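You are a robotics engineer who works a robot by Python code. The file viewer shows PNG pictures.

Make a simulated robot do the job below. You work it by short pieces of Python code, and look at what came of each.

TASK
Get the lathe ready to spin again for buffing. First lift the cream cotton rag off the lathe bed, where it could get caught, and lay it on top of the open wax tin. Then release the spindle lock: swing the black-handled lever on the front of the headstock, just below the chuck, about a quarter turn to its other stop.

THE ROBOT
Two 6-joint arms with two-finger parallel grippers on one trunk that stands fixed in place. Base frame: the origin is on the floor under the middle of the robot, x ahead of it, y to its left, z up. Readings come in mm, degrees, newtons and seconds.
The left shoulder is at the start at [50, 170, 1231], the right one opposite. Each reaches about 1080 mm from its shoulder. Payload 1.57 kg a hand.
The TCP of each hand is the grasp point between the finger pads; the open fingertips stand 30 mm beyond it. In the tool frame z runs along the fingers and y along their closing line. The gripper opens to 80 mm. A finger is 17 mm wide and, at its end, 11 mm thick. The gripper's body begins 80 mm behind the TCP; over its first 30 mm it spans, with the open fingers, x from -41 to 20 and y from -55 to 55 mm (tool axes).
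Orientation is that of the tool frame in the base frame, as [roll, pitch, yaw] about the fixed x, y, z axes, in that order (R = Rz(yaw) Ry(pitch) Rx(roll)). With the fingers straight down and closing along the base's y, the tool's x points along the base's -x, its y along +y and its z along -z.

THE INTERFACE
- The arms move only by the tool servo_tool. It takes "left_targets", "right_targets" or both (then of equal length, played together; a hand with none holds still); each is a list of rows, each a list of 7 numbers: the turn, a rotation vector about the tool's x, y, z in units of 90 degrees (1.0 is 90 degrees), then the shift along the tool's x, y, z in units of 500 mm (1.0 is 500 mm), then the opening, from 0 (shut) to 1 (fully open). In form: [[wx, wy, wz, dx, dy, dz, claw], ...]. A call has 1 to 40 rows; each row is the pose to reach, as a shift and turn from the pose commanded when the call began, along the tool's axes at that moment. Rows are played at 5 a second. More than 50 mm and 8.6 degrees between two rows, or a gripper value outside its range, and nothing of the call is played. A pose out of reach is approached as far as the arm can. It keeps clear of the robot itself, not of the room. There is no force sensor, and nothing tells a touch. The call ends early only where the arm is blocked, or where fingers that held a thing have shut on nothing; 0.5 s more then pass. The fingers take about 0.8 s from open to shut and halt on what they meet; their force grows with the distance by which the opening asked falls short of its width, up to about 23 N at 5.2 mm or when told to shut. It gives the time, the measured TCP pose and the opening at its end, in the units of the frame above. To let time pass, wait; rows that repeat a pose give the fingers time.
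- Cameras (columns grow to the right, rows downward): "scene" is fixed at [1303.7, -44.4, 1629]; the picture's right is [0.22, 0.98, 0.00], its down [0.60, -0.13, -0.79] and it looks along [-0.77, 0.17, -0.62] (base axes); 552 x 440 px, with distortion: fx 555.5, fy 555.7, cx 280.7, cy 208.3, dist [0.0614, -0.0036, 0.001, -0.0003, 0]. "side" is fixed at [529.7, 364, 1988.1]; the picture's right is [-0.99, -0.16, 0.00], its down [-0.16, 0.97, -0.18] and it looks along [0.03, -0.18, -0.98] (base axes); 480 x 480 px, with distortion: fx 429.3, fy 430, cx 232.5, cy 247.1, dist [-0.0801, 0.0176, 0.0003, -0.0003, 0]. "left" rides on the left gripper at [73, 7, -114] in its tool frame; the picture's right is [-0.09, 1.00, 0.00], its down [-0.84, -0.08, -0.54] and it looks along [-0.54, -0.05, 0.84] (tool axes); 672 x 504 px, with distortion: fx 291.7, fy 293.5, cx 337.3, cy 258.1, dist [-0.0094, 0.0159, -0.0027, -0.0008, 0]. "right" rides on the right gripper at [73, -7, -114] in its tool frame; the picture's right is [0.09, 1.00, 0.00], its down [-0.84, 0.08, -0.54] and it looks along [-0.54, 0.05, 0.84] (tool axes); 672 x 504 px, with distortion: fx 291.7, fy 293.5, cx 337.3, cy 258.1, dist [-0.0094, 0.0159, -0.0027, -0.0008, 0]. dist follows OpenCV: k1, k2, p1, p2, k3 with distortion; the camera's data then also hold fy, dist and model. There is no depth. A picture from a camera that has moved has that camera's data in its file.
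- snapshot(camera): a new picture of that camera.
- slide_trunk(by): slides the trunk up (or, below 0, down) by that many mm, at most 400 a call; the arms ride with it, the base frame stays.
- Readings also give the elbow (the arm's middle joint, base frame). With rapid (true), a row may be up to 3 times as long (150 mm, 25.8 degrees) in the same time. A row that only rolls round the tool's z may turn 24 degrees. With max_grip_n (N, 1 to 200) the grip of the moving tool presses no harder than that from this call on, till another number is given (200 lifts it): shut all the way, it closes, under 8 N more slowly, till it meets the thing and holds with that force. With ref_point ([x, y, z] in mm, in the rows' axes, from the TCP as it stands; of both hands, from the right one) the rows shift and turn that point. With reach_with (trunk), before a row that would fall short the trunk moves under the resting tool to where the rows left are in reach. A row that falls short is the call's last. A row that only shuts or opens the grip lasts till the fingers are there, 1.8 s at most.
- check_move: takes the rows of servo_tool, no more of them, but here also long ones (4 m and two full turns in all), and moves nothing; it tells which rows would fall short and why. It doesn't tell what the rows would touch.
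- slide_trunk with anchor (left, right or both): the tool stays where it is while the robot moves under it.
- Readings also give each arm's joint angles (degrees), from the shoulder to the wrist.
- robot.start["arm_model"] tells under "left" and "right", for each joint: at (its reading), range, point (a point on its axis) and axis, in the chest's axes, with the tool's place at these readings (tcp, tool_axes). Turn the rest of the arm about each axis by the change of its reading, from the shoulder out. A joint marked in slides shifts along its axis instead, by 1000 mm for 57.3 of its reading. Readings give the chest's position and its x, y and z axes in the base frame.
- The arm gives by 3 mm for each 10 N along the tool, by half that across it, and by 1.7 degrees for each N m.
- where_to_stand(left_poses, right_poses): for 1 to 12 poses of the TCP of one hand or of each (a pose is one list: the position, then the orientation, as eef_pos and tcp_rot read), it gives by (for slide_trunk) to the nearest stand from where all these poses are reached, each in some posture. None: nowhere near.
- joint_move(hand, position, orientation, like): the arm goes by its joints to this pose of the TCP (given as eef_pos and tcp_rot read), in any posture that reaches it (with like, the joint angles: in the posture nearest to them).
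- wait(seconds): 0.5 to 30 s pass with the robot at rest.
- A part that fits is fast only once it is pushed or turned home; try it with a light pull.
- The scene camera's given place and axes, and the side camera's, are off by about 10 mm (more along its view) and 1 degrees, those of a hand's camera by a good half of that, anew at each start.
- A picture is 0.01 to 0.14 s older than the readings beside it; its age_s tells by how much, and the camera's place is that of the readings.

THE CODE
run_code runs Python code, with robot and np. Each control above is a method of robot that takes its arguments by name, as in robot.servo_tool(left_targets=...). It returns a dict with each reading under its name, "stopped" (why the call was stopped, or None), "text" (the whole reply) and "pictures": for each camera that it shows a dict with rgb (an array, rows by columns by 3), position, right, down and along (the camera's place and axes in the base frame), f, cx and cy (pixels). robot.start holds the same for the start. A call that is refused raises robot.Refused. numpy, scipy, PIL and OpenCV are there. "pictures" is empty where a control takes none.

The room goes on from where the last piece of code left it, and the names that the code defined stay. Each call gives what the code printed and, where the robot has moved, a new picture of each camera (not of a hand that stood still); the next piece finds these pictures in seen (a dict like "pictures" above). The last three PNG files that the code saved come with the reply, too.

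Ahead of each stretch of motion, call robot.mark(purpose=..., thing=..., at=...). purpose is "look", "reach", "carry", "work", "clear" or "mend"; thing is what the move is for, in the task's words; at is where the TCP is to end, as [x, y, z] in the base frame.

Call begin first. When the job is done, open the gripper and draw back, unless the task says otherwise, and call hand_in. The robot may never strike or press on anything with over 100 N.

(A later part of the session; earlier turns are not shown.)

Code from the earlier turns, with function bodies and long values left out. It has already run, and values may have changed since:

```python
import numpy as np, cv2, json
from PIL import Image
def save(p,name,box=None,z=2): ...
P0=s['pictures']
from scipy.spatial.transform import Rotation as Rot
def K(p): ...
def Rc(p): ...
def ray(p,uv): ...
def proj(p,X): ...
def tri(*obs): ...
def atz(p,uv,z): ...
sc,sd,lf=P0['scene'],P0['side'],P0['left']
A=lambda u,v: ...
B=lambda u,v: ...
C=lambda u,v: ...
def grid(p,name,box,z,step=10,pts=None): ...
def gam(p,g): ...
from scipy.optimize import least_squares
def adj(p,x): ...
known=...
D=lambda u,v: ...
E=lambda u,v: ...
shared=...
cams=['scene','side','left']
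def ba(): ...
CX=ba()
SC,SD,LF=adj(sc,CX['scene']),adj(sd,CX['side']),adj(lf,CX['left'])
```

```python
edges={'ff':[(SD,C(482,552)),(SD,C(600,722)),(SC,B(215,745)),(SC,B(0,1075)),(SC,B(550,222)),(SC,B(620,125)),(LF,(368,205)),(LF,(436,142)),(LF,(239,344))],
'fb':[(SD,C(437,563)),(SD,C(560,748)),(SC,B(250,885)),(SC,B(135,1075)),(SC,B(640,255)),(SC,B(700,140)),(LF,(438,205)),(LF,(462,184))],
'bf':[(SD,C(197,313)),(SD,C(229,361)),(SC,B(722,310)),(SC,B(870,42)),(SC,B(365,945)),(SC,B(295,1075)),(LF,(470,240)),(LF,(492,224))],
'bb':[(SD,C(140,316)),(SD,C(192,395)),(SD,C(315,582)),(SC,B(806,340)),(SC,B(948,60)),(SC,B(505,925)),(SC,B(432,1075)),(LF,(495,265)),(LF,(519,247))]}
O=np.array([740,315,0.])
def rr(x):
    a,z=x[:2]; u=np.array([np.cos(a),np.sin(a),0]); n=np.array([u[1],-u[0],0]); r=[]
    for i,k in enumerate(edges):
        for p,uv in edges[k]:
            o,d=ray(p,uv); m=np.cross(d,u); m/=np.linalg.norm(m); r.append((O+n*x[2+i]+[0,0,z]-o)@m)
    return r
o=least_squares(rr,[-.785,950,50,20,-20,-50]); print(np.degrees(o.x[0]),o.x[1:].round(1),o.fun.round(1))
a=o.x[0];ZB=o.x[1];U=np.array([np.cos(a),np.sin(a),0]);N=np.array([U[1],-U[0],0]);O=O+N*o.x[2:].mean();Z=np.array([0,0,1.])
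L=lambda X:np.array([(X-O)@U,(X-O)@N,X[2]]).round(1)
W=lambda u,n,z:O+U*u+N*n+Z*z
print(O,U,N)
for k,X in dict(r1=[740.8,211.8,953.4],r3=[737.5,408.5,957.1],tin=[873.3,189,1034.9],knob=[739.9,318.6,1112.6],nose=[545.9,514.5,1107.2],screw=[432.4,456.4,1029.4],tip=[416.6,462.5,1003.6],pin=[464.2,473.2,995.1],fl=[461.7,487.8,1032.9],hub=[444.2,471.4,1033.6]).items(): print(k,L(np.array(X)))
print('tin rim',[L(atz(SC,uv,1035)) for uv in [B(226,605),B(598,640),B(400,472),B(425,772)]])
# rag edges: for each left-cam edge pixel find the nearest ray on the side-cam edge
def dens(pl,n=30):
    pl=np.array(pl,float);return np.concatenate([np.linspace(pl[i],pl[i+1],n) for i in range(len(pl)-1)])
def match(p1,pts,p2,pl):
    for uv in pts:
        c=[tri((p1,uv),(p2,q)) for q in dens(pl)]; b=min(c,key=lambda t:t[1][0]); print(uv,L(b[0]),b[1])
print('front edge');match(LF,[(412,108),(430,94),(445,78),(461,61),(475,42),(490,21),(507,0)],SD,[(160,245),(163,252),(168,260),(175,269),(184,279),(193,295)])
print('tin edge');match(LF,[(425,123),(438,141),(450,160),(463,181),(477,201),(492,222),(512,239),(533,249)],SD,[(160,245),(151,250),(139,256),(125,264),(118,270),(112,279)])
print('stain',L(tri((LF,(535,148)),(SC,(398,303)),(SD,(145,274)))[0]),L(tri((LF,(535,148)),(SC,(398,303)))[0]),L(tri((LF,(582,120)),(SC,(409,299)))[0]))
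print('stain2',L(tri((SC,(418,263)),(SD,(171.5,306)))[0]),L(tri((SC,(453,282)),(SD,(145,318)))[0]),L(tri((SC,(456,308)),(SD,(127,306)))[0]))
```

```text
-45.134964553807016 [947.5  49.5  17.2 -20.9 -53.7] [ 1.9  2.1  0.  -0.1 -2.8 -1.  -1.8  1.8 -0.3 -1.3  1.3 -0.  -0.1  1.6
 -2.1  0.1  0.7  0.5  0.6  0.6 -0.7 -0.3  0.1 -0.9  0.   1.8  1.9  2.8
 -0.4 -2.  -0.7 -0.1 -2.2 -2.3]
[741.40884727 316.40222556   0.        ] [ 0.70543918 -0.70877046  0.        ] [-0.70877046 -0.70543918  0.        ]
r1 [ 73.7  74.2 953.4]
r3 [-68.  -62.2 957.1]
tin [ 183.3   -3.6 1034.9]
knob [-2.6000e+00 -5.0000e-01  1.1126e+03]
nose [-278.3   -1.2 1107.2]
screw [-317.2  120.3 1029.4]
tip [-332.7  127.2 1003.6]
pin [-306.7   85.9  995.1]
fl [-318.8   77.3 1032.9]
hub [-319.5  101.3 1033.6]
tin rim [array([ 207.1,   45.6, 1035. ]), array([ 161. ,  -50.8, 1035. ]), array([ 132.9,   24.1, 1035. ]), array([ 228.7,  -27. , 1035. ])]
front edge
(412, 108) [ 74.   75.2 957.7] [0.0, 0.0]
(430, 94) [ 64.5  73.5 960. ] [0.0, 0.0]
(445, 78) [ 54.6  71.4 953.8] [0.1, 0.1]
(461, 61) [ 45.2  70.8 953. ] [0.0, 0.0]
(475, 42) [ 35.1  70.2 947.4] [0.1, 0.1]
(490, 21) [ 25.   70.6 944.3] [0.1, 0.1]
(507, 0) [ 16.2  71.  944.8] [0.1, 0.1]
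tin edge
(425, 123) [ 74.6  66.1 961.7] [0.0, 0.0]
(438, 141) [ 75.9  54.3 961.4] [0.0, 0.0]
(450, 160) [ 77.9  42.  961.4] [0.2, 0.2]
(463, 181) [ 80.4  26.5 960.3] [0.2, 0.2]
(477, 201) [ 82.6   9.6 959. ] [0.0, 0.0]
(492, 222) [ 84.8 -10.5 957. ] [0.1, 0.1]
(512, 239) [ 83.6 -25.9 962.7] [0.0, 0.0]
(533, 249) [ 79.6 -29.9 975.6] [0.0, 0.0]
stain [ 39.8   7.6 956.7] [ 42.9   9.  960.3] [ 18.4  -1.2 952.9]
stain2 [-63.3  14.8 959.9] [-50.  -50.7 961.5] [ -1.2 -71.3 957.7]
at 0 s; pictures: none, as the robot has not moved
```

```python
from scipy.spatial.transform import Slerp, RotationSpline
from scipy.interpolate import PchipInterpolator, CubicSpline
last=robot.start
def pose(r=None,h='left'):
    r=r or last
    return np.array(r[h+'_eef_pos'],float),Rot.from_euler('xyz',r[h+'_tcp_rot'],degrees=True)
cmd=[*pose(),80.]
def rows_of(path,base=None):
    p0,R0=(base or cmd)[:2]
    return [list((R0.inv()*R).as_rotvec()/(np.pi/2))+list(R0.inv().apply(p-p0)/500)+[float(np.clip(g/80,0,1))] for p,R,g in path]
def smooth(wps,v=25,w=6,start=None):
    wps=[tuple(start or cmd)]+list(wps); t=[0]
    for a,b in zip(wps,wps[1:]):
        t.append(t[-1]+max(np.linalg.norm(b[0]-a[0])/v,np.degrees((a[1].inv()*b[1]).magnitude())/w,.5))
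    n=int(np.ceil(t[-1]*1.2))+1
    s=np.linspace(0,1,n+1)[1:]; s=(s-.5*np.sin(2*np.pi*s)/(2*np.pi))*t[-1]; s=np.clip(s,0,t[-1])
    P=PchipInterpolator(t,np.array([x[0] for x in wps]))(s); G=PchipInterpolator(t,[x[2] for x in wps])(s)
    Rr=Slerp(t,Rot.concatenate([x[1] for x in wps]))(s)
    return [(P[i],Rr[i],G[i]) for i in range(n)]
def show(r):
    p,R=pose(r); print('stopped',r['stopped'],'t',r['time_s'],'pos',p,'L',L(p),'rot',r['left_tcp_rot'],'open',r['left_opening'],'j',r['left_joint angles'],'right',r['right_eef_pos'],'chest',r.get('chest position'))
def play(path,**kw):
    global last,cmd
    r=robot.servo_tool(left_targets=rows_of(path),**kw); last=r; cmd=list(path[-1]); show(r)
    p,R=pose(r); print('err',(p-cmd[0]).round(1),np.degrees((cmd[1].inv()*R).as_rotvec()).round(1)); return r
def chk(path):
    r=robot.check_move(left_targets=rows_of(path)); print(len(path),r['text']); return r
def Rt(t):
    t=np.radians(t); x=np.cos(t)*N-np.sin(t)*Z; z=-np.cos(t)*Z-np.sin(t)*N
    return Rot.from_matrix(np.array([x,np.cross(z,x),z]).T)
def tip2tcp(tip,R): return tip-R.apply([0,0,30])
Rg=Rt(20)
pre=smooth([(tip2tcp(W(10,42,985),Rg),Rg,56)])
chk(pre)
chk(smooth([(tip2tcp(W(10,42,985),Rg),Rg,56),(tip2tcp(W(10,32,950),Rg),Rg,56)]))
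chk(smooth([(tip2tcp(W(10,42,985),Rg),Rg,56),(tip2tcp(W(183,32,1150),Rg),Rg,56)]))
```

```text
11 left hand would fall short: row 8, 9, 10, 11 (row 8: the arm can't take that pose from this posture; short by 14.0 mm and 5.0 degrees; no clear posture reaches the last pose from here; it does with the tool turned by [-15.0, 0.0, -4.0] degrees about the base axes; with reach_with the robot looks for a place from which the rows are in reach)
13 left hand would fall short: row 4, 5, 9, 10, 11, 12, 13 (row 4: the arm can't take that pose from this posture; short by 18.0 mm and 5.0 degrees; no clear posture reaches the last pose from here; with reach_with the robot looks for a place from which the rows are in reach)
23 left hand would fall short: row 9, 10, 11, 13, 14, 15, 16, 17, 18, 19, 20, 21, 22, 23 (row 9: the arm can't take that pose from this posture; short by 11.0 mm and 6.0 degrees; no clear posture reaches the last pose from here; with reach_with the robot looks for a place from which the rows are in reach)
at 0 s; pictures: scene, side
```

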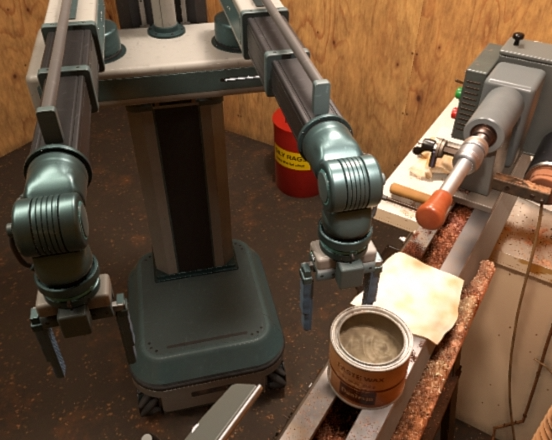

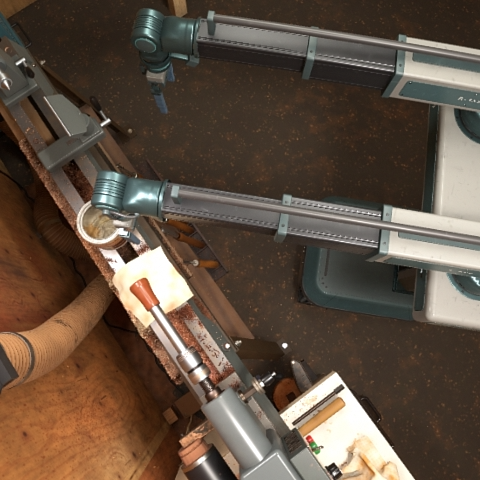

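```python
p0,R0=cmd[:2]
for dz in [-60,-40,-20,-10,10,20,40,60,100,150]:
    print('dz',dz,end=' ');r=chk([(p0+Z*dz,R0,80)])
print({k:v for k,v in r.items() if k!='pictures'})
for t in [0,10,20,30]:
    R=Rt(t); p=tip2tcp(W(10,42,985),R); p[2]=p0[2]+220+R.apply([0,0,220])[2]
    print('tilt const wrist',t,p,end=' ');chk([(p,R,80)])
    print(robot.where_to_stand(left_poses=[list(tip2tcp(W(10,35,950),R))+list(R.as_euler('xyz',degrees=True))])['text'])
```

```text
dz -60 1 left hand would fall short: row 1 (row 1: the arm can't take that pose from this posture; short by 60.0 mm and 0.0 degrees; no clear posture reaches the last pose from here; with reach_with the robot looks for a place from which the rows are in reach)
dz -40 1 left hand would fall short: row 1 (row 1: the arm can't take that pose from this posture; short by 39.0 mm and 0.0 degrees; no clear posture reaches the last pose from here; with reach_with the robot looks for a place from which the rows are in reach)
dz -20 1 left hand would fall short: row 1 (row 1: the arm can't take that pose from this posture; short by 20.0 mm and 0.0 degrees; no clear posture reaches the last pose from here; with reach_with the robot looks for a place from which the rows are in reach)
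dz -10 1 left hand would fall short: row 1 (row 1: the arm can't take that pose from this posture; short by 10.0 mm and 0.0 degrees; no clear posture reaches the last pose from here; with reach_with the robot looks for a place from which the rows are in reach)
dz 10 1 left hand would fall short: row 1 (row 1: the arm can't take that pose from this posture; short by 10.0 mm and 0.0 degrees; no clear posture reaches the last pose from here; with reach_with the robot looks for a place from which the rows are in reach)
dz 20 1 left hand would fall short: row 1 (row 1: the arm can't take that pose from this posture; short by 20.0 mm and 0.0 degrees; no clear posture reaches the last pose from here; with reach_with the robot looks for a place from which the rows are in reach)
dz 40 1 left hand would fall short: row 1 (row 1: the arm can't take that pose from this posture; short by 41.0 mm and 0.0 degrees; no clear posture reaches the last pose from here; with reach_with the robot looks for a place from which the rows are in reach)
dz 60 1 left hand would fall short: row 1 (row 1: the arm can't take that pose from this posture; short by 60.0 mm and 0.0 degrees; no clear posture reaches the last pose from here; with reach_with the robot looks for a place from which the rows are in reach)
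dz 100 1 left hand would fall short: row 1 (row 1: the arm can't take that pose from this posture; short by 100.0 mm and 0.0 degrees; the last pose is in reach with the trunk moved by 100.0 mm; with reach_with the robot looks for a place from which the rows are in reach)
dz 150 1 left hand would fall short: row 1 (row 1: the arm can't take that pose from this posture; short by 150.0 mm and 0.0 degrees; the last pose is in reach with the trunk moved by 150.0 mm; with reach_with the robot looks for a place from which the rows are in reach)
{'stopped': None, 'text': "left hand would fall short: row 1 (row 1: the arm can't take that pose from this posture; short by 150.0 mm and 0.0 degrees; the last pose is in reach with the trunk moved by 150.0 mm; with reach_with the robot looks for a place from which the rows are in reach)", 'left hand would fall short': "row 1 (row 1: the arm can't take that pose from this posture; short by 150.0 mm and 0.0 degrees; the last pose is in reach with the trunk moved by 150.0 mm; with reach_with the robot looks for a place from which the rows are in reach)"}
tilt const wrist 0 [ 718.69487966  279.6860755  1008.        ] 1 every row is in reach
by: None
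tilt const wrist 10 [ 715.00257869  276.01112867 1011.34229434] 1 every row is in reach
by: None
tilt const wrist 20 [ 711.42246641  272.44784324 1021.26762343] 1 left hand would fall short: row 1 (row 1: the arm can't take that pose from this posture; short by 110.0 mm and 41.0 degrees; another posture of the arm reaches the last pose; with reach_with the robot looks for a place from which the rows are in reach)
by: None
tilt const wrist 30 [ 708.06332273  269.10448784 1037.47441117] 1 left hand would fall short: row 1 (row 1: the arm can't take that pose from this posture; short by 125.0 mm and 50.0 degrees; another posture of the arm reaches the last pose; with reach_with the robot looks for a place from which the rows are in reach)
by: None
at 0 s; pictures: scene, side
```

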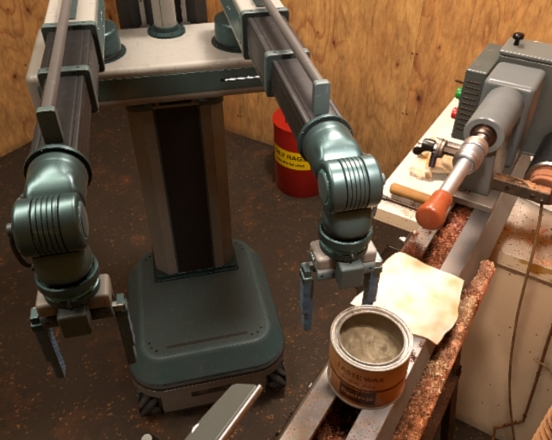

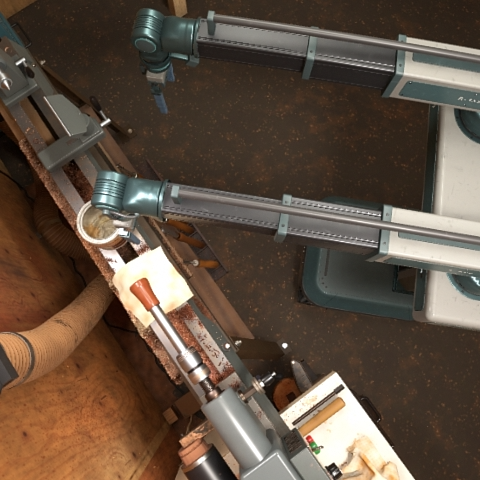

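```python
def wrist(p,R): return p-R.apply([0,0,220])
def smoothw(wps,v=25,w=6,start=None):
    st=start or cmd
    path=smooth(wps,v,w,st); zw=wrist(st[0],st[1])[2]; out=[]
    for p,R,g in path:
        p=p.copy(); p[2]=zw+R.apply([0,0,220])[2]; out.append((p,R,g))
    return out
Rg=Rt(18)
pre=smoothw([(tip2tcp(W(16,34,990),Rg),Rg,56)])
chk(pre)
for p,R,g in pre: print(L(p+R.apply([0,0,30])),round(float(g)))
```

```text
11 every row is in reach
[134.7  65.2 978. ] 79
[127.2  63.2 978.1] 77
[116.9  60.4 978.5] 75
[103.5  56.8 979.1] 73
[ 87.6  52.6 980.4] 70
[ 70.7  48.1 982.1] 66
[ 54.6  43.9 984.1] 63
[ 40.7  40.3 986.1] 61
[ 30.   37.5 987.8] 59
[ 22.1  35.5 989.1] 57
[ 16.   34.  990.2] 56
at 0 s; pictures: scene, side
```

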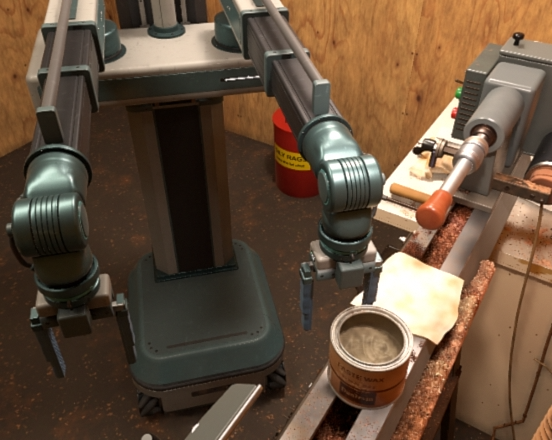

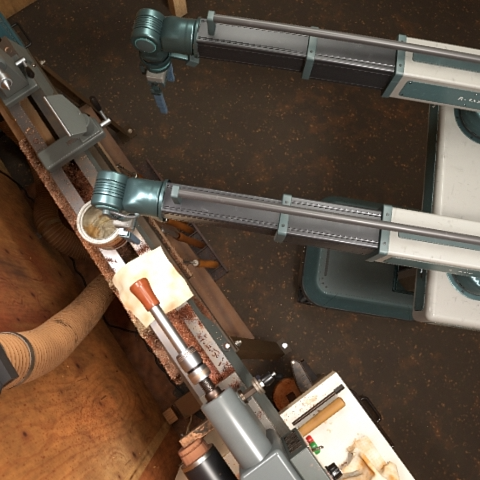

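```python
Rg=Rt(22)
pre=smoothw([(tip2tcp(W(19,33,990),Rg),Rg,58)])
robot.mark(purpose='reach',thing='cream cotton rag',at=[float(x) for x in tip2tcp(W(19,33,952),Rg)])
r=play(pre)
```

```text
stopped None t 3.5 pos [ 721.3  271.6 1025.3] L [  17.6   45.9 1025.3] rot [179.8, 22.3, -135.4] open 59.1 j [4.0, 0.0, 5.1, 7.1, -15.1, -73.3, 43.0] right [793.2, -170.1, 1008.7] chest [2.2, -1.2, 1229.9]
err [-2.2 -0.1  1.3] [-0.1 -0.3  0.2]
at 3 s; pictures: scene, left, side
```

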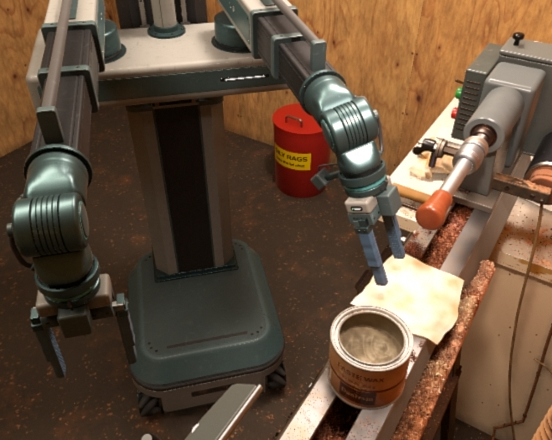

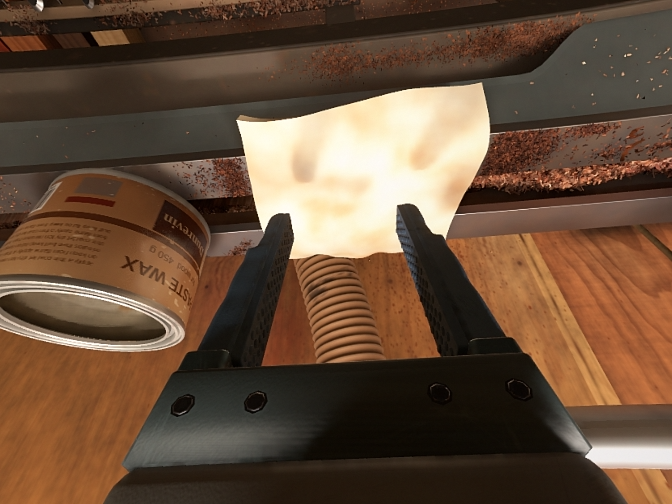

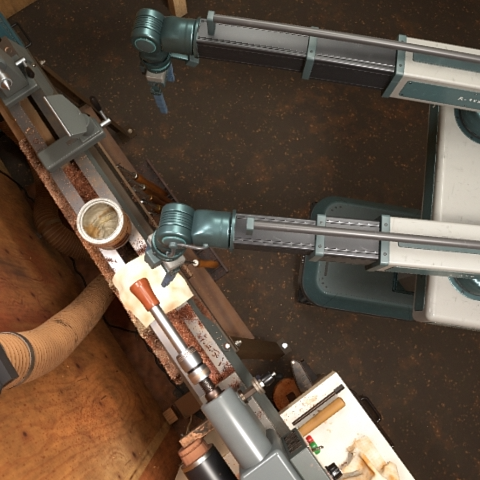

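```python
P1=dict(seen); l1=P1['left']; r1=last
p,R=pose()
tips=[p+R.apply([0,s*34,30]) for s in (-1,1)]
print([L(t) for t in tips])
L1=adj(l1,CX['left'])
pts=[W(u,n,ZB) for u in (-200,-150,-100,100,260) for n in (51.5,19,-19,-51.5)]
grid(gam(l1,.8),'a.png',(0,60,336,300),3.6,20,proj(L1,pts))
grid(gam(l1,.8),'b.png',(336,60,672,300),3.6,20,proj(L1,pts))
grid(P1['scene'],'c.png',(335,200,485,360),7,10,proj(SC,tips))
```

```text
[array([ 51.5,  34.6, 997.4]), array([-16.5,  34.4, 997.7])]
at 3 s; pictures: a.png, b.png, c.png
```

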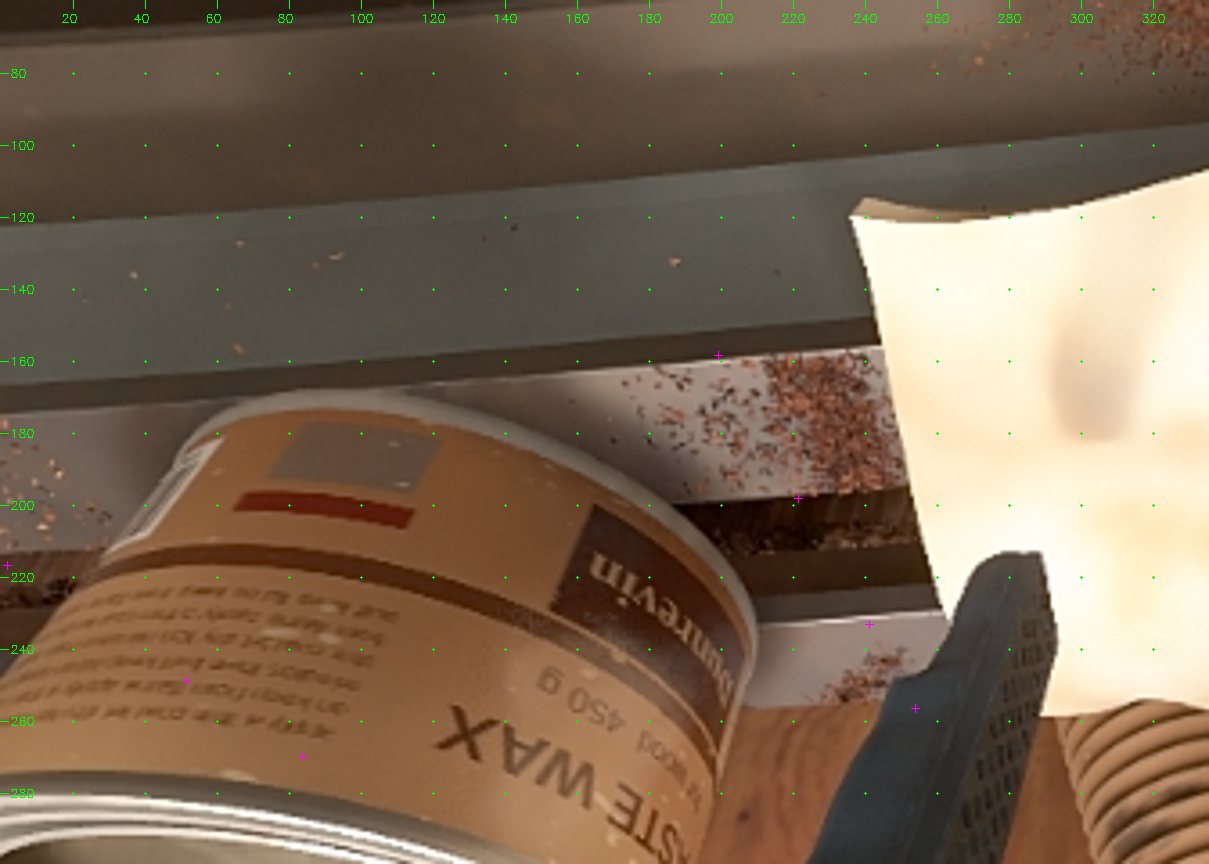

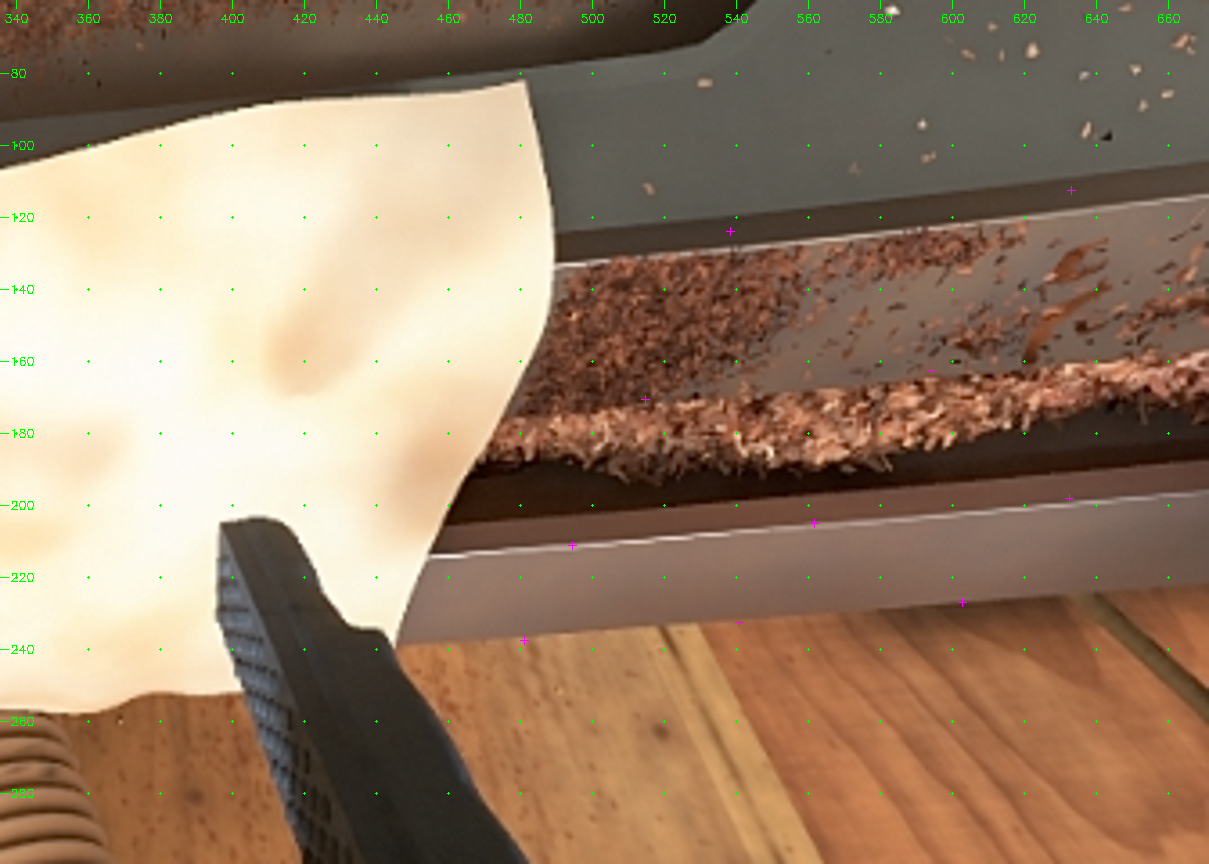

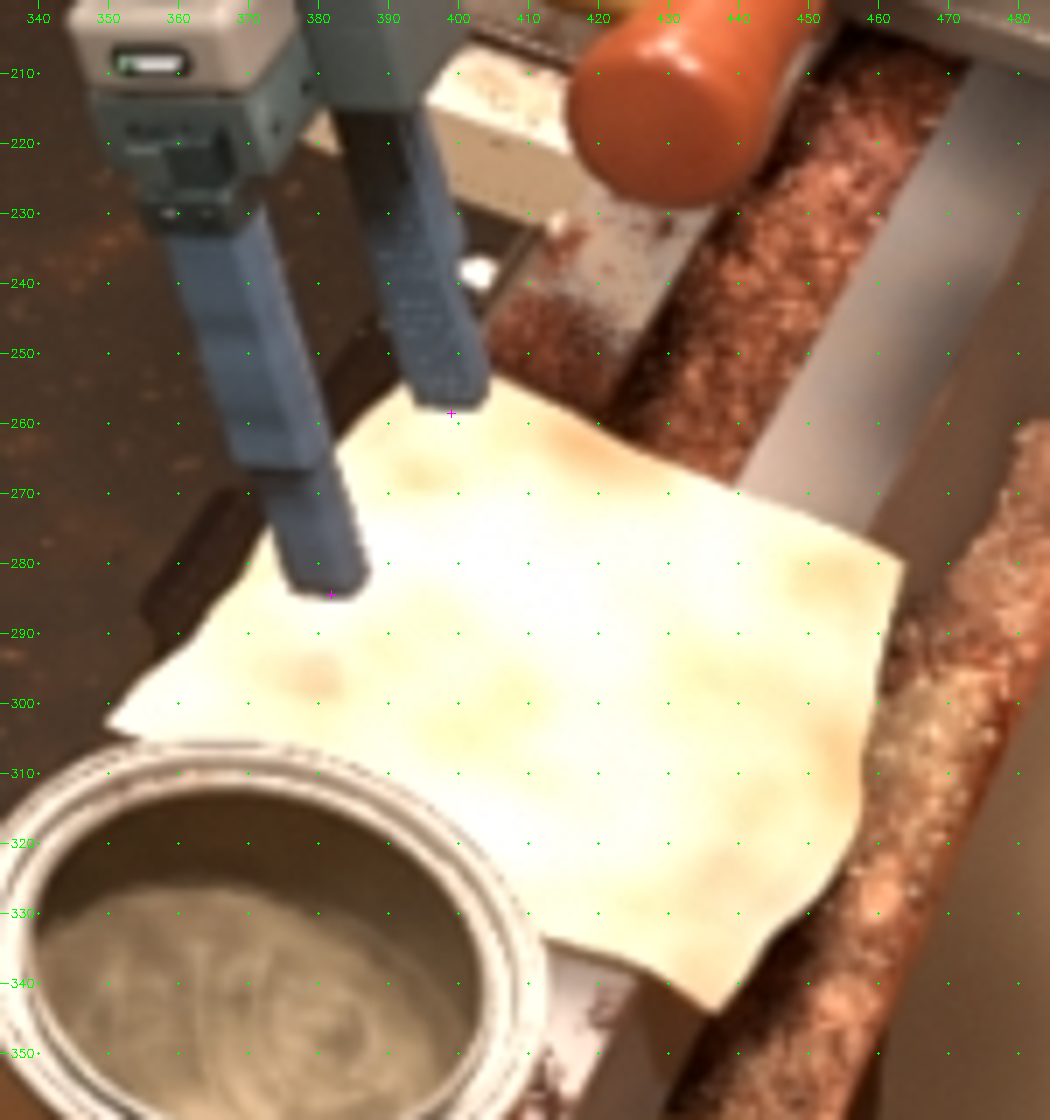

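```python
sc1,sd1=P1['scene'],P1['side']
known+= [('scene',sc1,tuple(tips[0]),(381.5,283.5),1.),('scene',sc1,tuple(tips[1]),(398.7,257),1.)]
shared['r1'].append(('left',l1,(236,119.5)))
shared['r2']=[('side',sd,(193,295)),('left',l1,(481,83))]
raw={id(SD):('side',sd),id(SC):('scene',sc),id(LF):('left',lf)}
ed={k:[(*raw[id(p)],uv) for p,uv in v] for k,v in edges.items()}
ed['ff']+=[('left',l1,uv) for uv in [(10,174),(140,164.5),(240,156),(495,133),(580,124),(660,115)]]
ed['fb']+=[('left',l1,uv) for uv in [(15,213),(200,199),(248,195),(540,169.5)]]
ed['bf']+=[('left',l1,uv) for uv in [(215,232.5),(258,230),(460,214),(560,205.5),(660,197)]]
ed['bb']+=[('left',l1,uv) for uv in [(215,257),(460,238.5),(560,231),(660,222.5)]]
def ba2():
    names=list(shared)
    X0=np.concatenate([np.zeros(18),[-.785,948,0,51,19]]+[tri(*[(p,uv) for c,p,uv in shared[n]])[0] for n in names])
    def res(x):
        cx={c:x[6*i:6*i+6] for i,c in enumerate(cams)}; r=[]
        for c in cams:
            k=.55 if c=='left' else 1
            r+=list(cx[c]/(k*np.array([.7,.7,.7,7,7,12])))
        for c,p,X,uv,sg in known: r+=list((proj(adj(p,cx[c]),X)[0]-uv)/sg)
        for i,n in enumerate(names):
            for c,p,uv in shared[n]: r+=list((proj(adj(p,cx[c]),x[23+3*i:26+3*i])[0]-uv)/(1.5 if c=='left' else 1))
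        a,z,n0,wo,wi=x[18:23]; u=np.array([np.cos(a),np.sin(a),0]); n=np.array([u[1],-u[0],0])
        for k,off in zip(['ff','fb','bf','bb'],[wo,wi,-wi,-wo]):
            for c,p,uv in ed[k]:
                o,d=ray(adj(p,cx[c]),uv); m=np.cross(d,u); m/=np.linalg.norm(m); r.append((O+n*(n0+off)+[0,0,z]-o)@m/(1 if c=='left' else 2))
        return np.array(r)
    o=least_squares(res,X0)
    cx={c:o.x[6*i:6*i+6] for i,c in enumerate(cams)}
    for c in cams: print(c,cx[c].round(2))
    sg=np.sqrt(np.diag(np.linalg.inv(o.jac.T@o.jac)))
    print(np.degrees(o.x[18]),o.x[19:23].round(1),sg[19:23].round(1))
    for i,n in enumerate(names): print(n,L(o.x[23+3*i:26+3*i]))
    print(o.fun[18:].round(1))
    return cx
CX=ba2()
L1=adj(l1,CX['left'])
pp=[p+R.apply([x,s*29.5,30]) for s in (-1,1) for x in (-6,6)]
grid(gam(l1,.6),'a.png',(230,180,460,300),5,10,proj(L1,pp))
grid(sd1,'b.png',(65,185,145,260),12,10)
```

```text
scene [-0.3   1.07  0.48  3.77  4.02 10.03]
side [-5.500e-01 -5.200e-01  1.000e-02  1.510e+00  3.300e+00  1.032e+01]
left [-0.16 -0.01 -0.38 -3.64  1.31 -7.53]
-45.27912703390348 [948.5  -1.   51.6  19.1] [2.5 1.  0.4 0.3]
r1 [ 73.   74.4 949.7]
r3 [-68.2 -63.2 954.3]
tin [ 183.5   -3.7 1033.3]
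screw [-318.5  119.3 1025.8]
r2 [-68.4  70.5 929.9]
[ 0.6 -0.3 -1.2 -0.2  0.5 -1.  -0.   0.6 -0.7  0.5 -0.1  0.1 -1.2 -0.1
 -0.7  0.   0.6  0.   0.9  0.5  0.2 -0.2 -0.   0.4 -0.1  0.2  0.1  0.4
  0.1 -0.2 -0.3  0.1 -0.6 -0.  -0.6  0.6  0.6  0.1  0.7 -0.8 -0.  -0.
 -0.   0.  -0.  -0.   0.  -0.   0.4  0.3  0.2  0.  -0.9  0.  -2.5  0.8
  0.6 -0.1  0.   0.2  0.5  0.3  0.5 -1.3 -0.1  0.1 -0.1  1.1 -0.6  0.2
  0.6 -0.  -0.1 -0.1 -0.3 -0.3 -0.3  0.5 -0.  -0.2 -0.1  0.1  1.  -0.7
 -0.1 -0.1 -0.3 -0.1  0.5  0.5  0.8  0.1 -0.6 -0.3  0.  -0.1 -0.4  0.1
 -0.1  0.2 -0.2]
at 3 s; pictures: a.png, b.png
```

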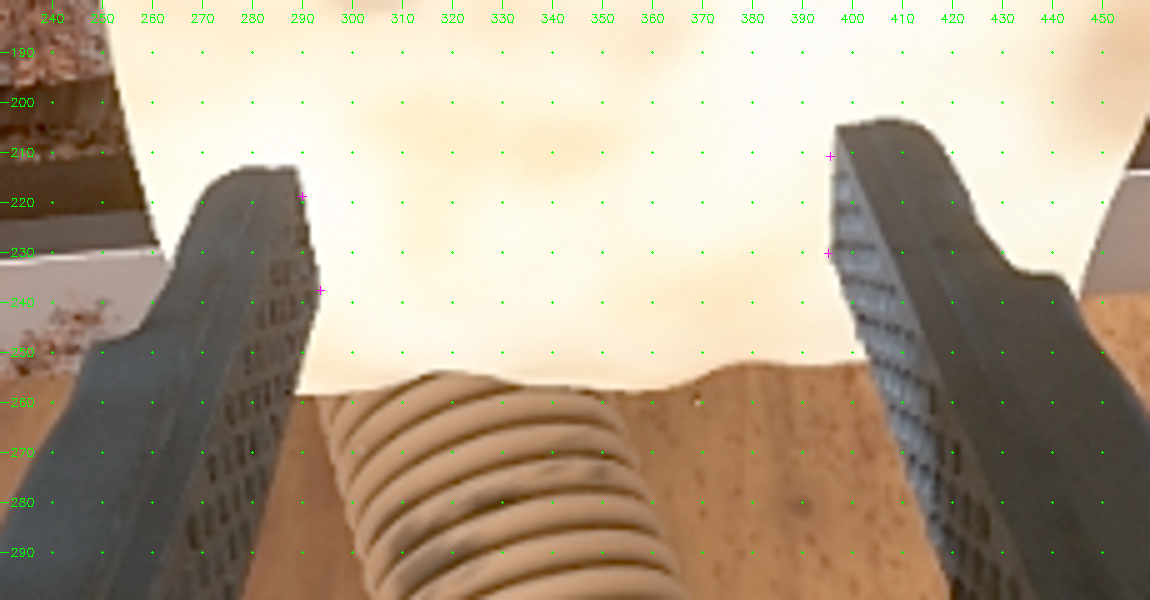

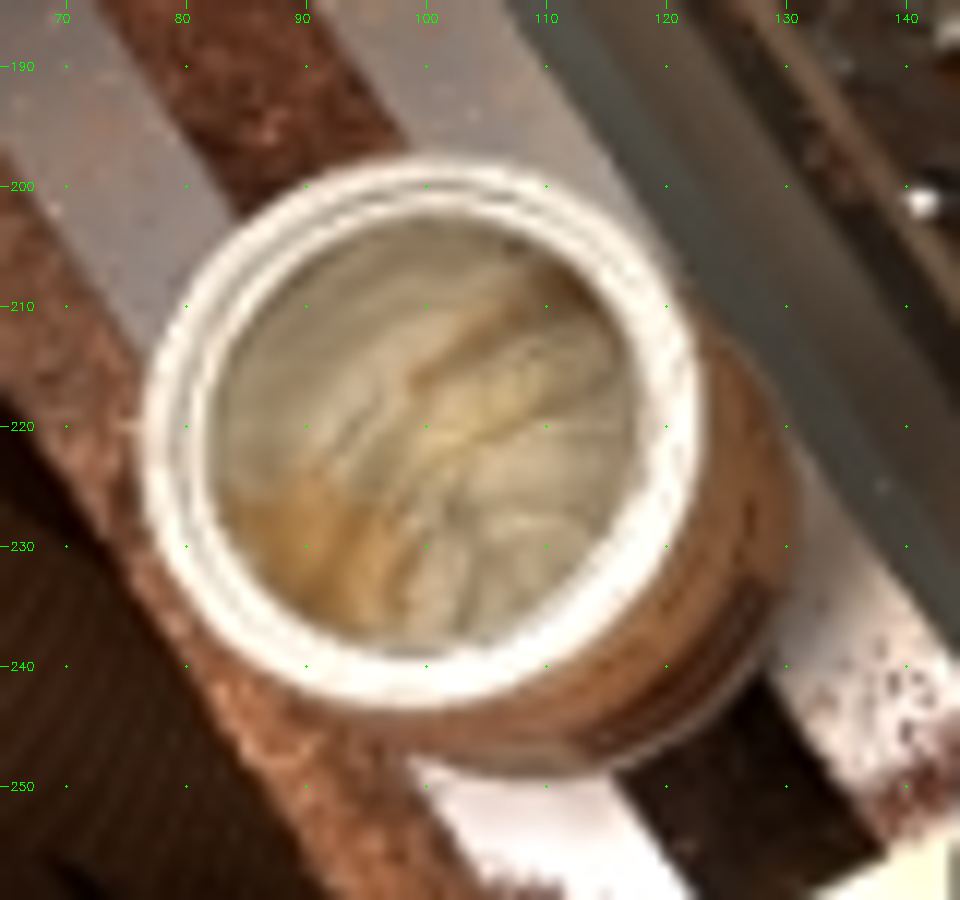

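```python
for (x,s),uv in {(8,-1):(289,213),(-8,-1):(293,238),(8,1):(396.5,205),(-8,1):(395.5,231)}.items():
    known.append(('left',l1,tuple(p+R.apply([x,s*29.4,30])),uv,1.))
shared['tin'][1]=('side',sd1,(99.8,220.6))
CX=ba2()
```

```text
scene [-0.32  1.15  0.47  2.59  3.79 10.25]
side [-0.53 -0.54  0.04  1.26  4.05 10.24]
left [-0.11  0.02 -0.35 -3.66  2.73 -7.07]
-45.32370245492569 [949.7  -1.5  51.4  19.1] [1.  0.8 0.4 0.3]
r1 [ 73.6  73.3 950.1]
r3 [-68.  -63.6 954.4]
tin [ 183.3   -2.8 1032.5]
screw [-318.4  118.6 1025.8]
r2 [-68.3  69.6 931.1]
[ 0.5 -0.3 -1.2 -0.2  0.5 -1.   0.   0.6 -0.6  0.4  0.   0.  -1.  -0.2
 -0.5 -0.1  0.7 -0.   1.1  0.4  0.1 -0.2 -0.1  0.3  0.3  0.2  1.1  0.4
 -0.9 -0.2 -0.6 -0.   0.3  0.5 -0.1  0.3  0.5 -0.5 -0.8 -0.1 -0.5 -0.
 -0.5  0.5  0.1  0.   0.1 -0.1  0.1  0.   0.1 -0.1 -0.1 -0.   0.  -0.
  0.3  0.3  0.2 -0.  -0.9  0.  -2.5  0.8  0.6  0.1  0.1  0.3  0.5  0.3
  0.4 -1.3 -0.2  0.  -0.1  1.1 -0.6  0.1  0.5  0.  -0.  -0.  -0.3 -0.2
 -0.3  0.5 -0.  -0.2 -0.1  0.   0.9 -0.7 -0.  -0.1 -0.3 -0.1  0.6  0.6
  0.9  0.1 -0.5 -0.2  0.  -0.2 -0.5  0.1 -0.1  0.2 -0.2]
at 3 s; pictures: none, as the robot has not moved
```

```python
ZB=950
SC,SD=adj(sc,CX['scene']),adj(sd,CX['side'])
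def trunk(by):
    global last
    r=robot.slide_trunk(by=float(by)); last=r; cmd[0]=cmd[0]+Z*by; show(r); return r
r=trunk(-44)
print(r['text'])
if not r['stopped']:
    r=play([(cmd[0],cmd[1],g) for g in (44,29,14,0,0)])
```

```text
stopped None t 4.7 pos [720.7 270.7 982.9] L [ 17.8  46.9 982.9] rot [-180.0, 22.7, -135.1] open 56.9 j [4.0, 0.0, 5.1, 7.1, -15.1, -73.0, 43.0] right [791.9, -170.0, 967.0] chest [-0.3, -1.1, 1185.7]
time_s: 4.7
left_eef_pos: [720.7, 270.7, 982.9]
left_tcp_rot: [-180.0, 22.7, -135.1]
left_opening: 56.9
left_joint angles: [4.0, 0.0, 5.1, 7.1, -15.1, -73.0, 43.0]
left_elbow: [557.6, 203.4, 1186.7]
right_eef_pos: [791.9, -170.0, 967.0]
right_tcp_rot: [-180.0, -0.1, 180.0]
right_opening: 79.9
right_joint angles: [0.0, 0.0, 8.4, 11.2, 0.0, -90.1, 0.0]
right_elbow: [691.5, -169.8, 1186.3]
trunk travel left (down, up): [-692.0, 278.0]
chest position: [-0.3, -1.1, 1185.7]
chest axes: [[1.0, 0.0, -0.0001], [0.0, 1.0, 0.0005], [0.0001, -0.0005, 1.0]]
stopped None t 12.4 pos [720.3 270.5 982.9] L [ 17.6  47.3 982.9] rot [-179.7, 22.6, -135.3] open 8.9 j [4.0, 0.0, 5.1, 7.0, -15.0, -72.9, 43.0] right [791.8, -170.1, 967.0] chest [-0.4, -1.2, 1185.5]
err [-3.2 -1.2  2.9] [ 0.4 -0.6  0.2]
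at 12 s; pictures: scene, right, left, side
```

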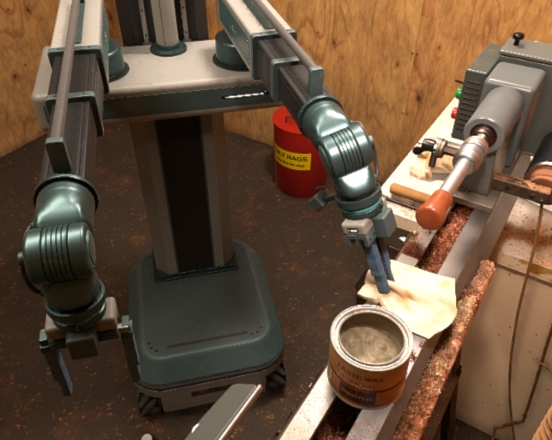

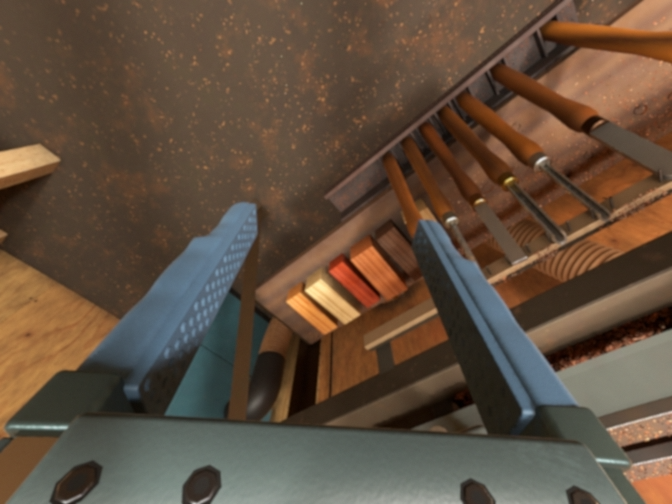

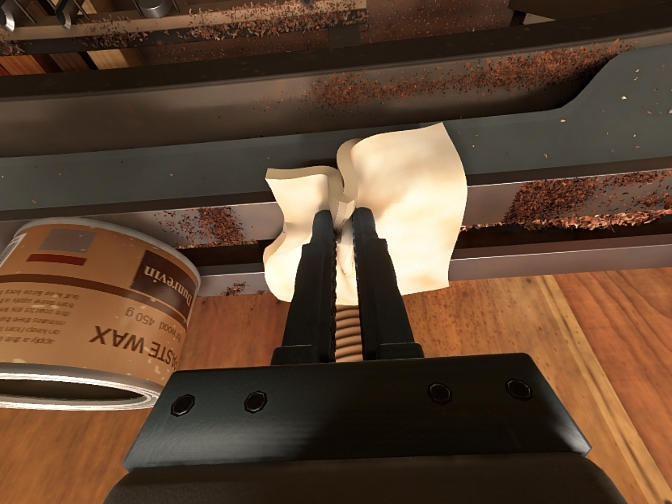

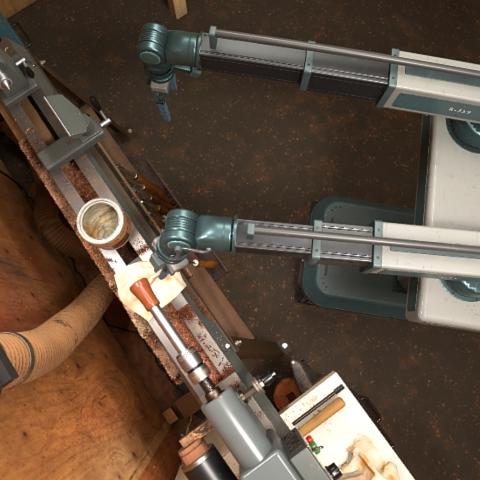

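```python
robot.mark(purpose='carry',thing='cream cotton rag',at=[float(x) for x in tip2tcp(W(188,25,1042),Rg)])
r=trunk(105)
```

```text
stopped None t 14.2 pos [ 721.   271.9 1086.1] L [  17.1   45.9 1086.1] rot [-180.0, 22.1, -135.2] open 7.6 j [4.1, 0.0, 5.1, 7.1, -14.8, -73.2, 42.9] right [793.7, -171.3, 1069.5] chest [3.3, 0.4, 1291.1]
at 15 s; pictures: scene, right, left, side
```

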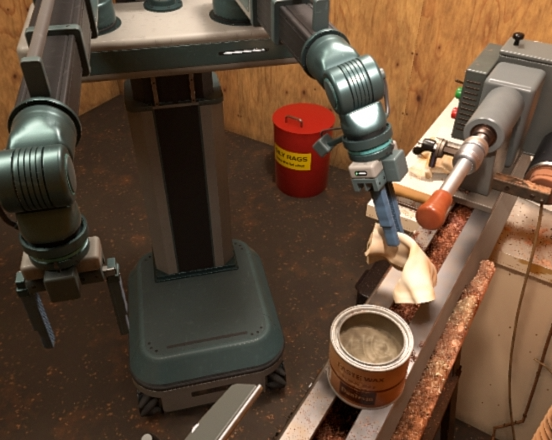

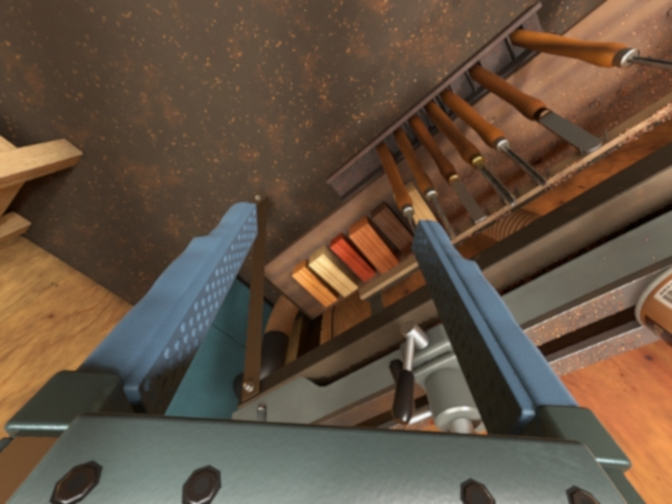

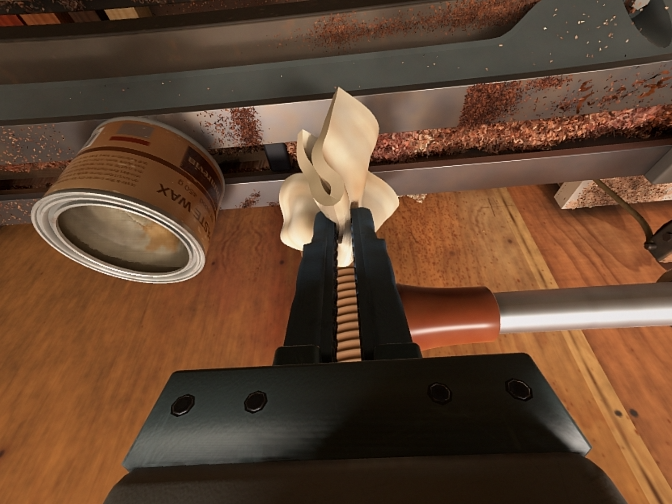

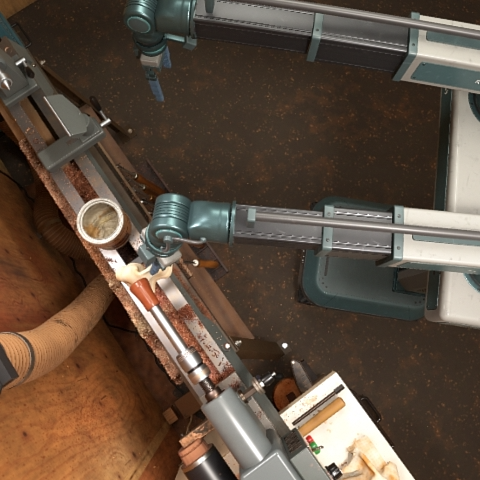

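```python
P2=dict(seen)
grid(P2['scene'],'a.png',(340,195,460,325),8,10)
grid(P2['left'],'b.png',(255,70,425,280),5,10)
grid(gam(P2['side'],1.6),'c.png',(100,235,200,315),10,10)
```

```text
at 15 s; pictures: a.png, b.png, c.png
```

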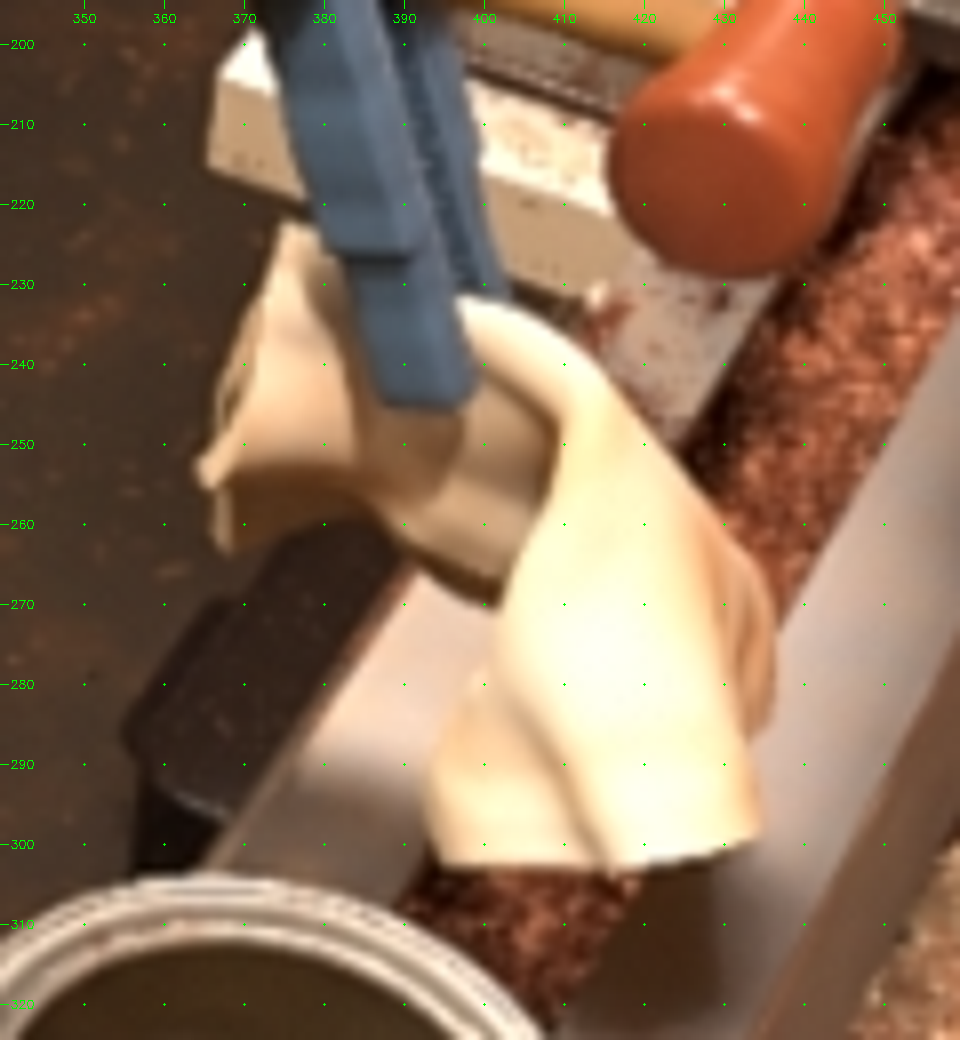

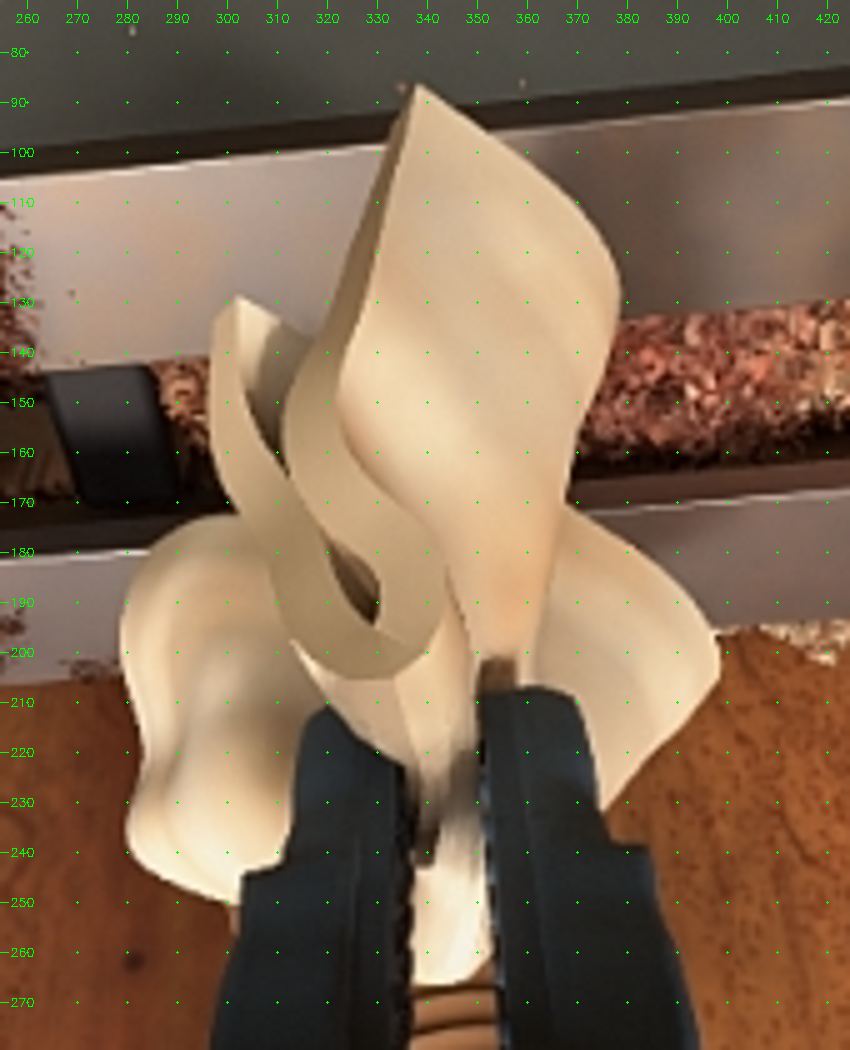

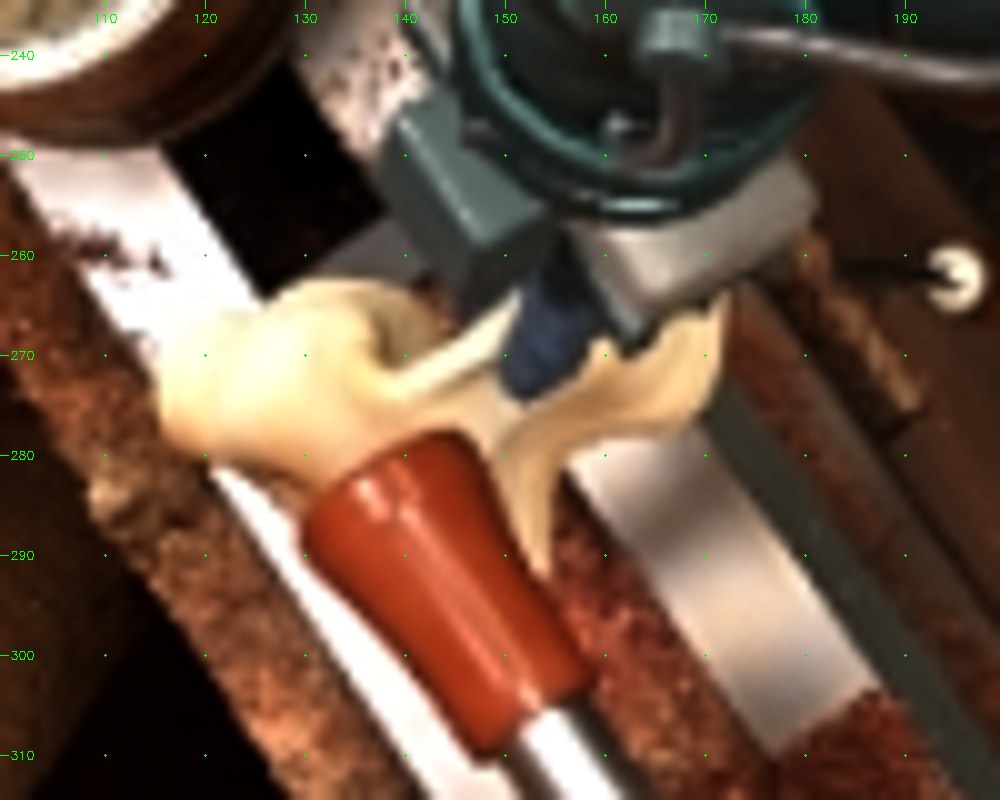

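```python
L2=adj(P2['left'],CX['left'])
p,R=pose(); print('tip',L(p+R.apply([0,0,30])))
def T(*o):
    X,e=tri(*o); return L(X),e
print('r2',T((L2,(338,87)),(SC,(368,263)),(SD,(172,264))))
print('r1',T((L2,(302,129)),(SC,(364,253))))
print('rear',T((L2,(281,241)),(SC,(434,298)),(SD,(115.5,272))))
print('rear low',T((L2,(296,173)),(SC,(394,302))))
print('rear hs',T((L2,(398,203)),(SD,(145,295))),T((L2,(367,171)),(SD,(154,292))))
for uv in [(416,303),(394,302),(434,298)]:
    o,d=ray(SC,uv); print([L(o+d*((u-(o-O)@U)/(d@U))) for u in (20,35,50)])
# tin rim fit
rim=[(L2,uv) for uv in [(31,214),(45,195),(75,190),(120,196),(170,215),(203,248),(200,272),(165,283),(110,275),(55,248)]]+[(SD,uv) for uv in [(76.5,221),(100,197.5),(123,220),(100,243.5)]]+[(SC,uv) for uv in [B(226,605),B(598,640),B(400,472),B(425,772)]]
o=least_squares(lambda x:[np.linalg.norm((lambda od:od[0]+od[1]*(x[2]-od[0][2])/od[1][2])(ray(p_,uv))[:2]-x[:2])-x[3] for p_,uv in rim],[873,189,1033,52]); print(L(o.x[:3]),o.x[3],o.fun.round(1))
```

```text
tip [  17.2   34.6 1058.3]
r2 (array([ 13.7,  73.8, 988.8]), [1.6, 0.5, 1.2])
r1 (array([  35.6,   74.4, 1028.7]), [0.4, 0.4])
rear (array([  67.9,  -41. , 1017.2]), [9.8, 9.9, 1.2])
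rear low (array([ 56.2,   7.7, 976.5]), [2.0, 2.0])
rear hs (array([ -19.4,  -12.7, 1005.4]), [6.6, 6.6]) (array([ -8.4,  -1.2, 970. ]), [5.4, 5.4])
[array([ 20. , -15.9, 953. ]), array([ 35. , -19. , 968.9]), array([ 50. , -22. , 984.9])]
[array([ 20. ,  18.6, 934.9]), array([ 35. ,  14.7, 951.3]), array([ 50. ,  10.9, 967.7])]
[array([ 20. , -40.6, 978.9]), array([ 35. , -43. , 994.3]), array([  50. ,  -45.5, 1009.6])]
[ 181.5   -2.3 1033.7] 54.24363539598651 [-1.3 -0.4  0.   0.6  2.2  0.4  0.3  0.8  0.8 -0.9  1.3  1.2 -1.8 -1.7
  0.3 -1.7  0.5 -0.6]
at 15 s; pictures: none, as the robot has not moved
```

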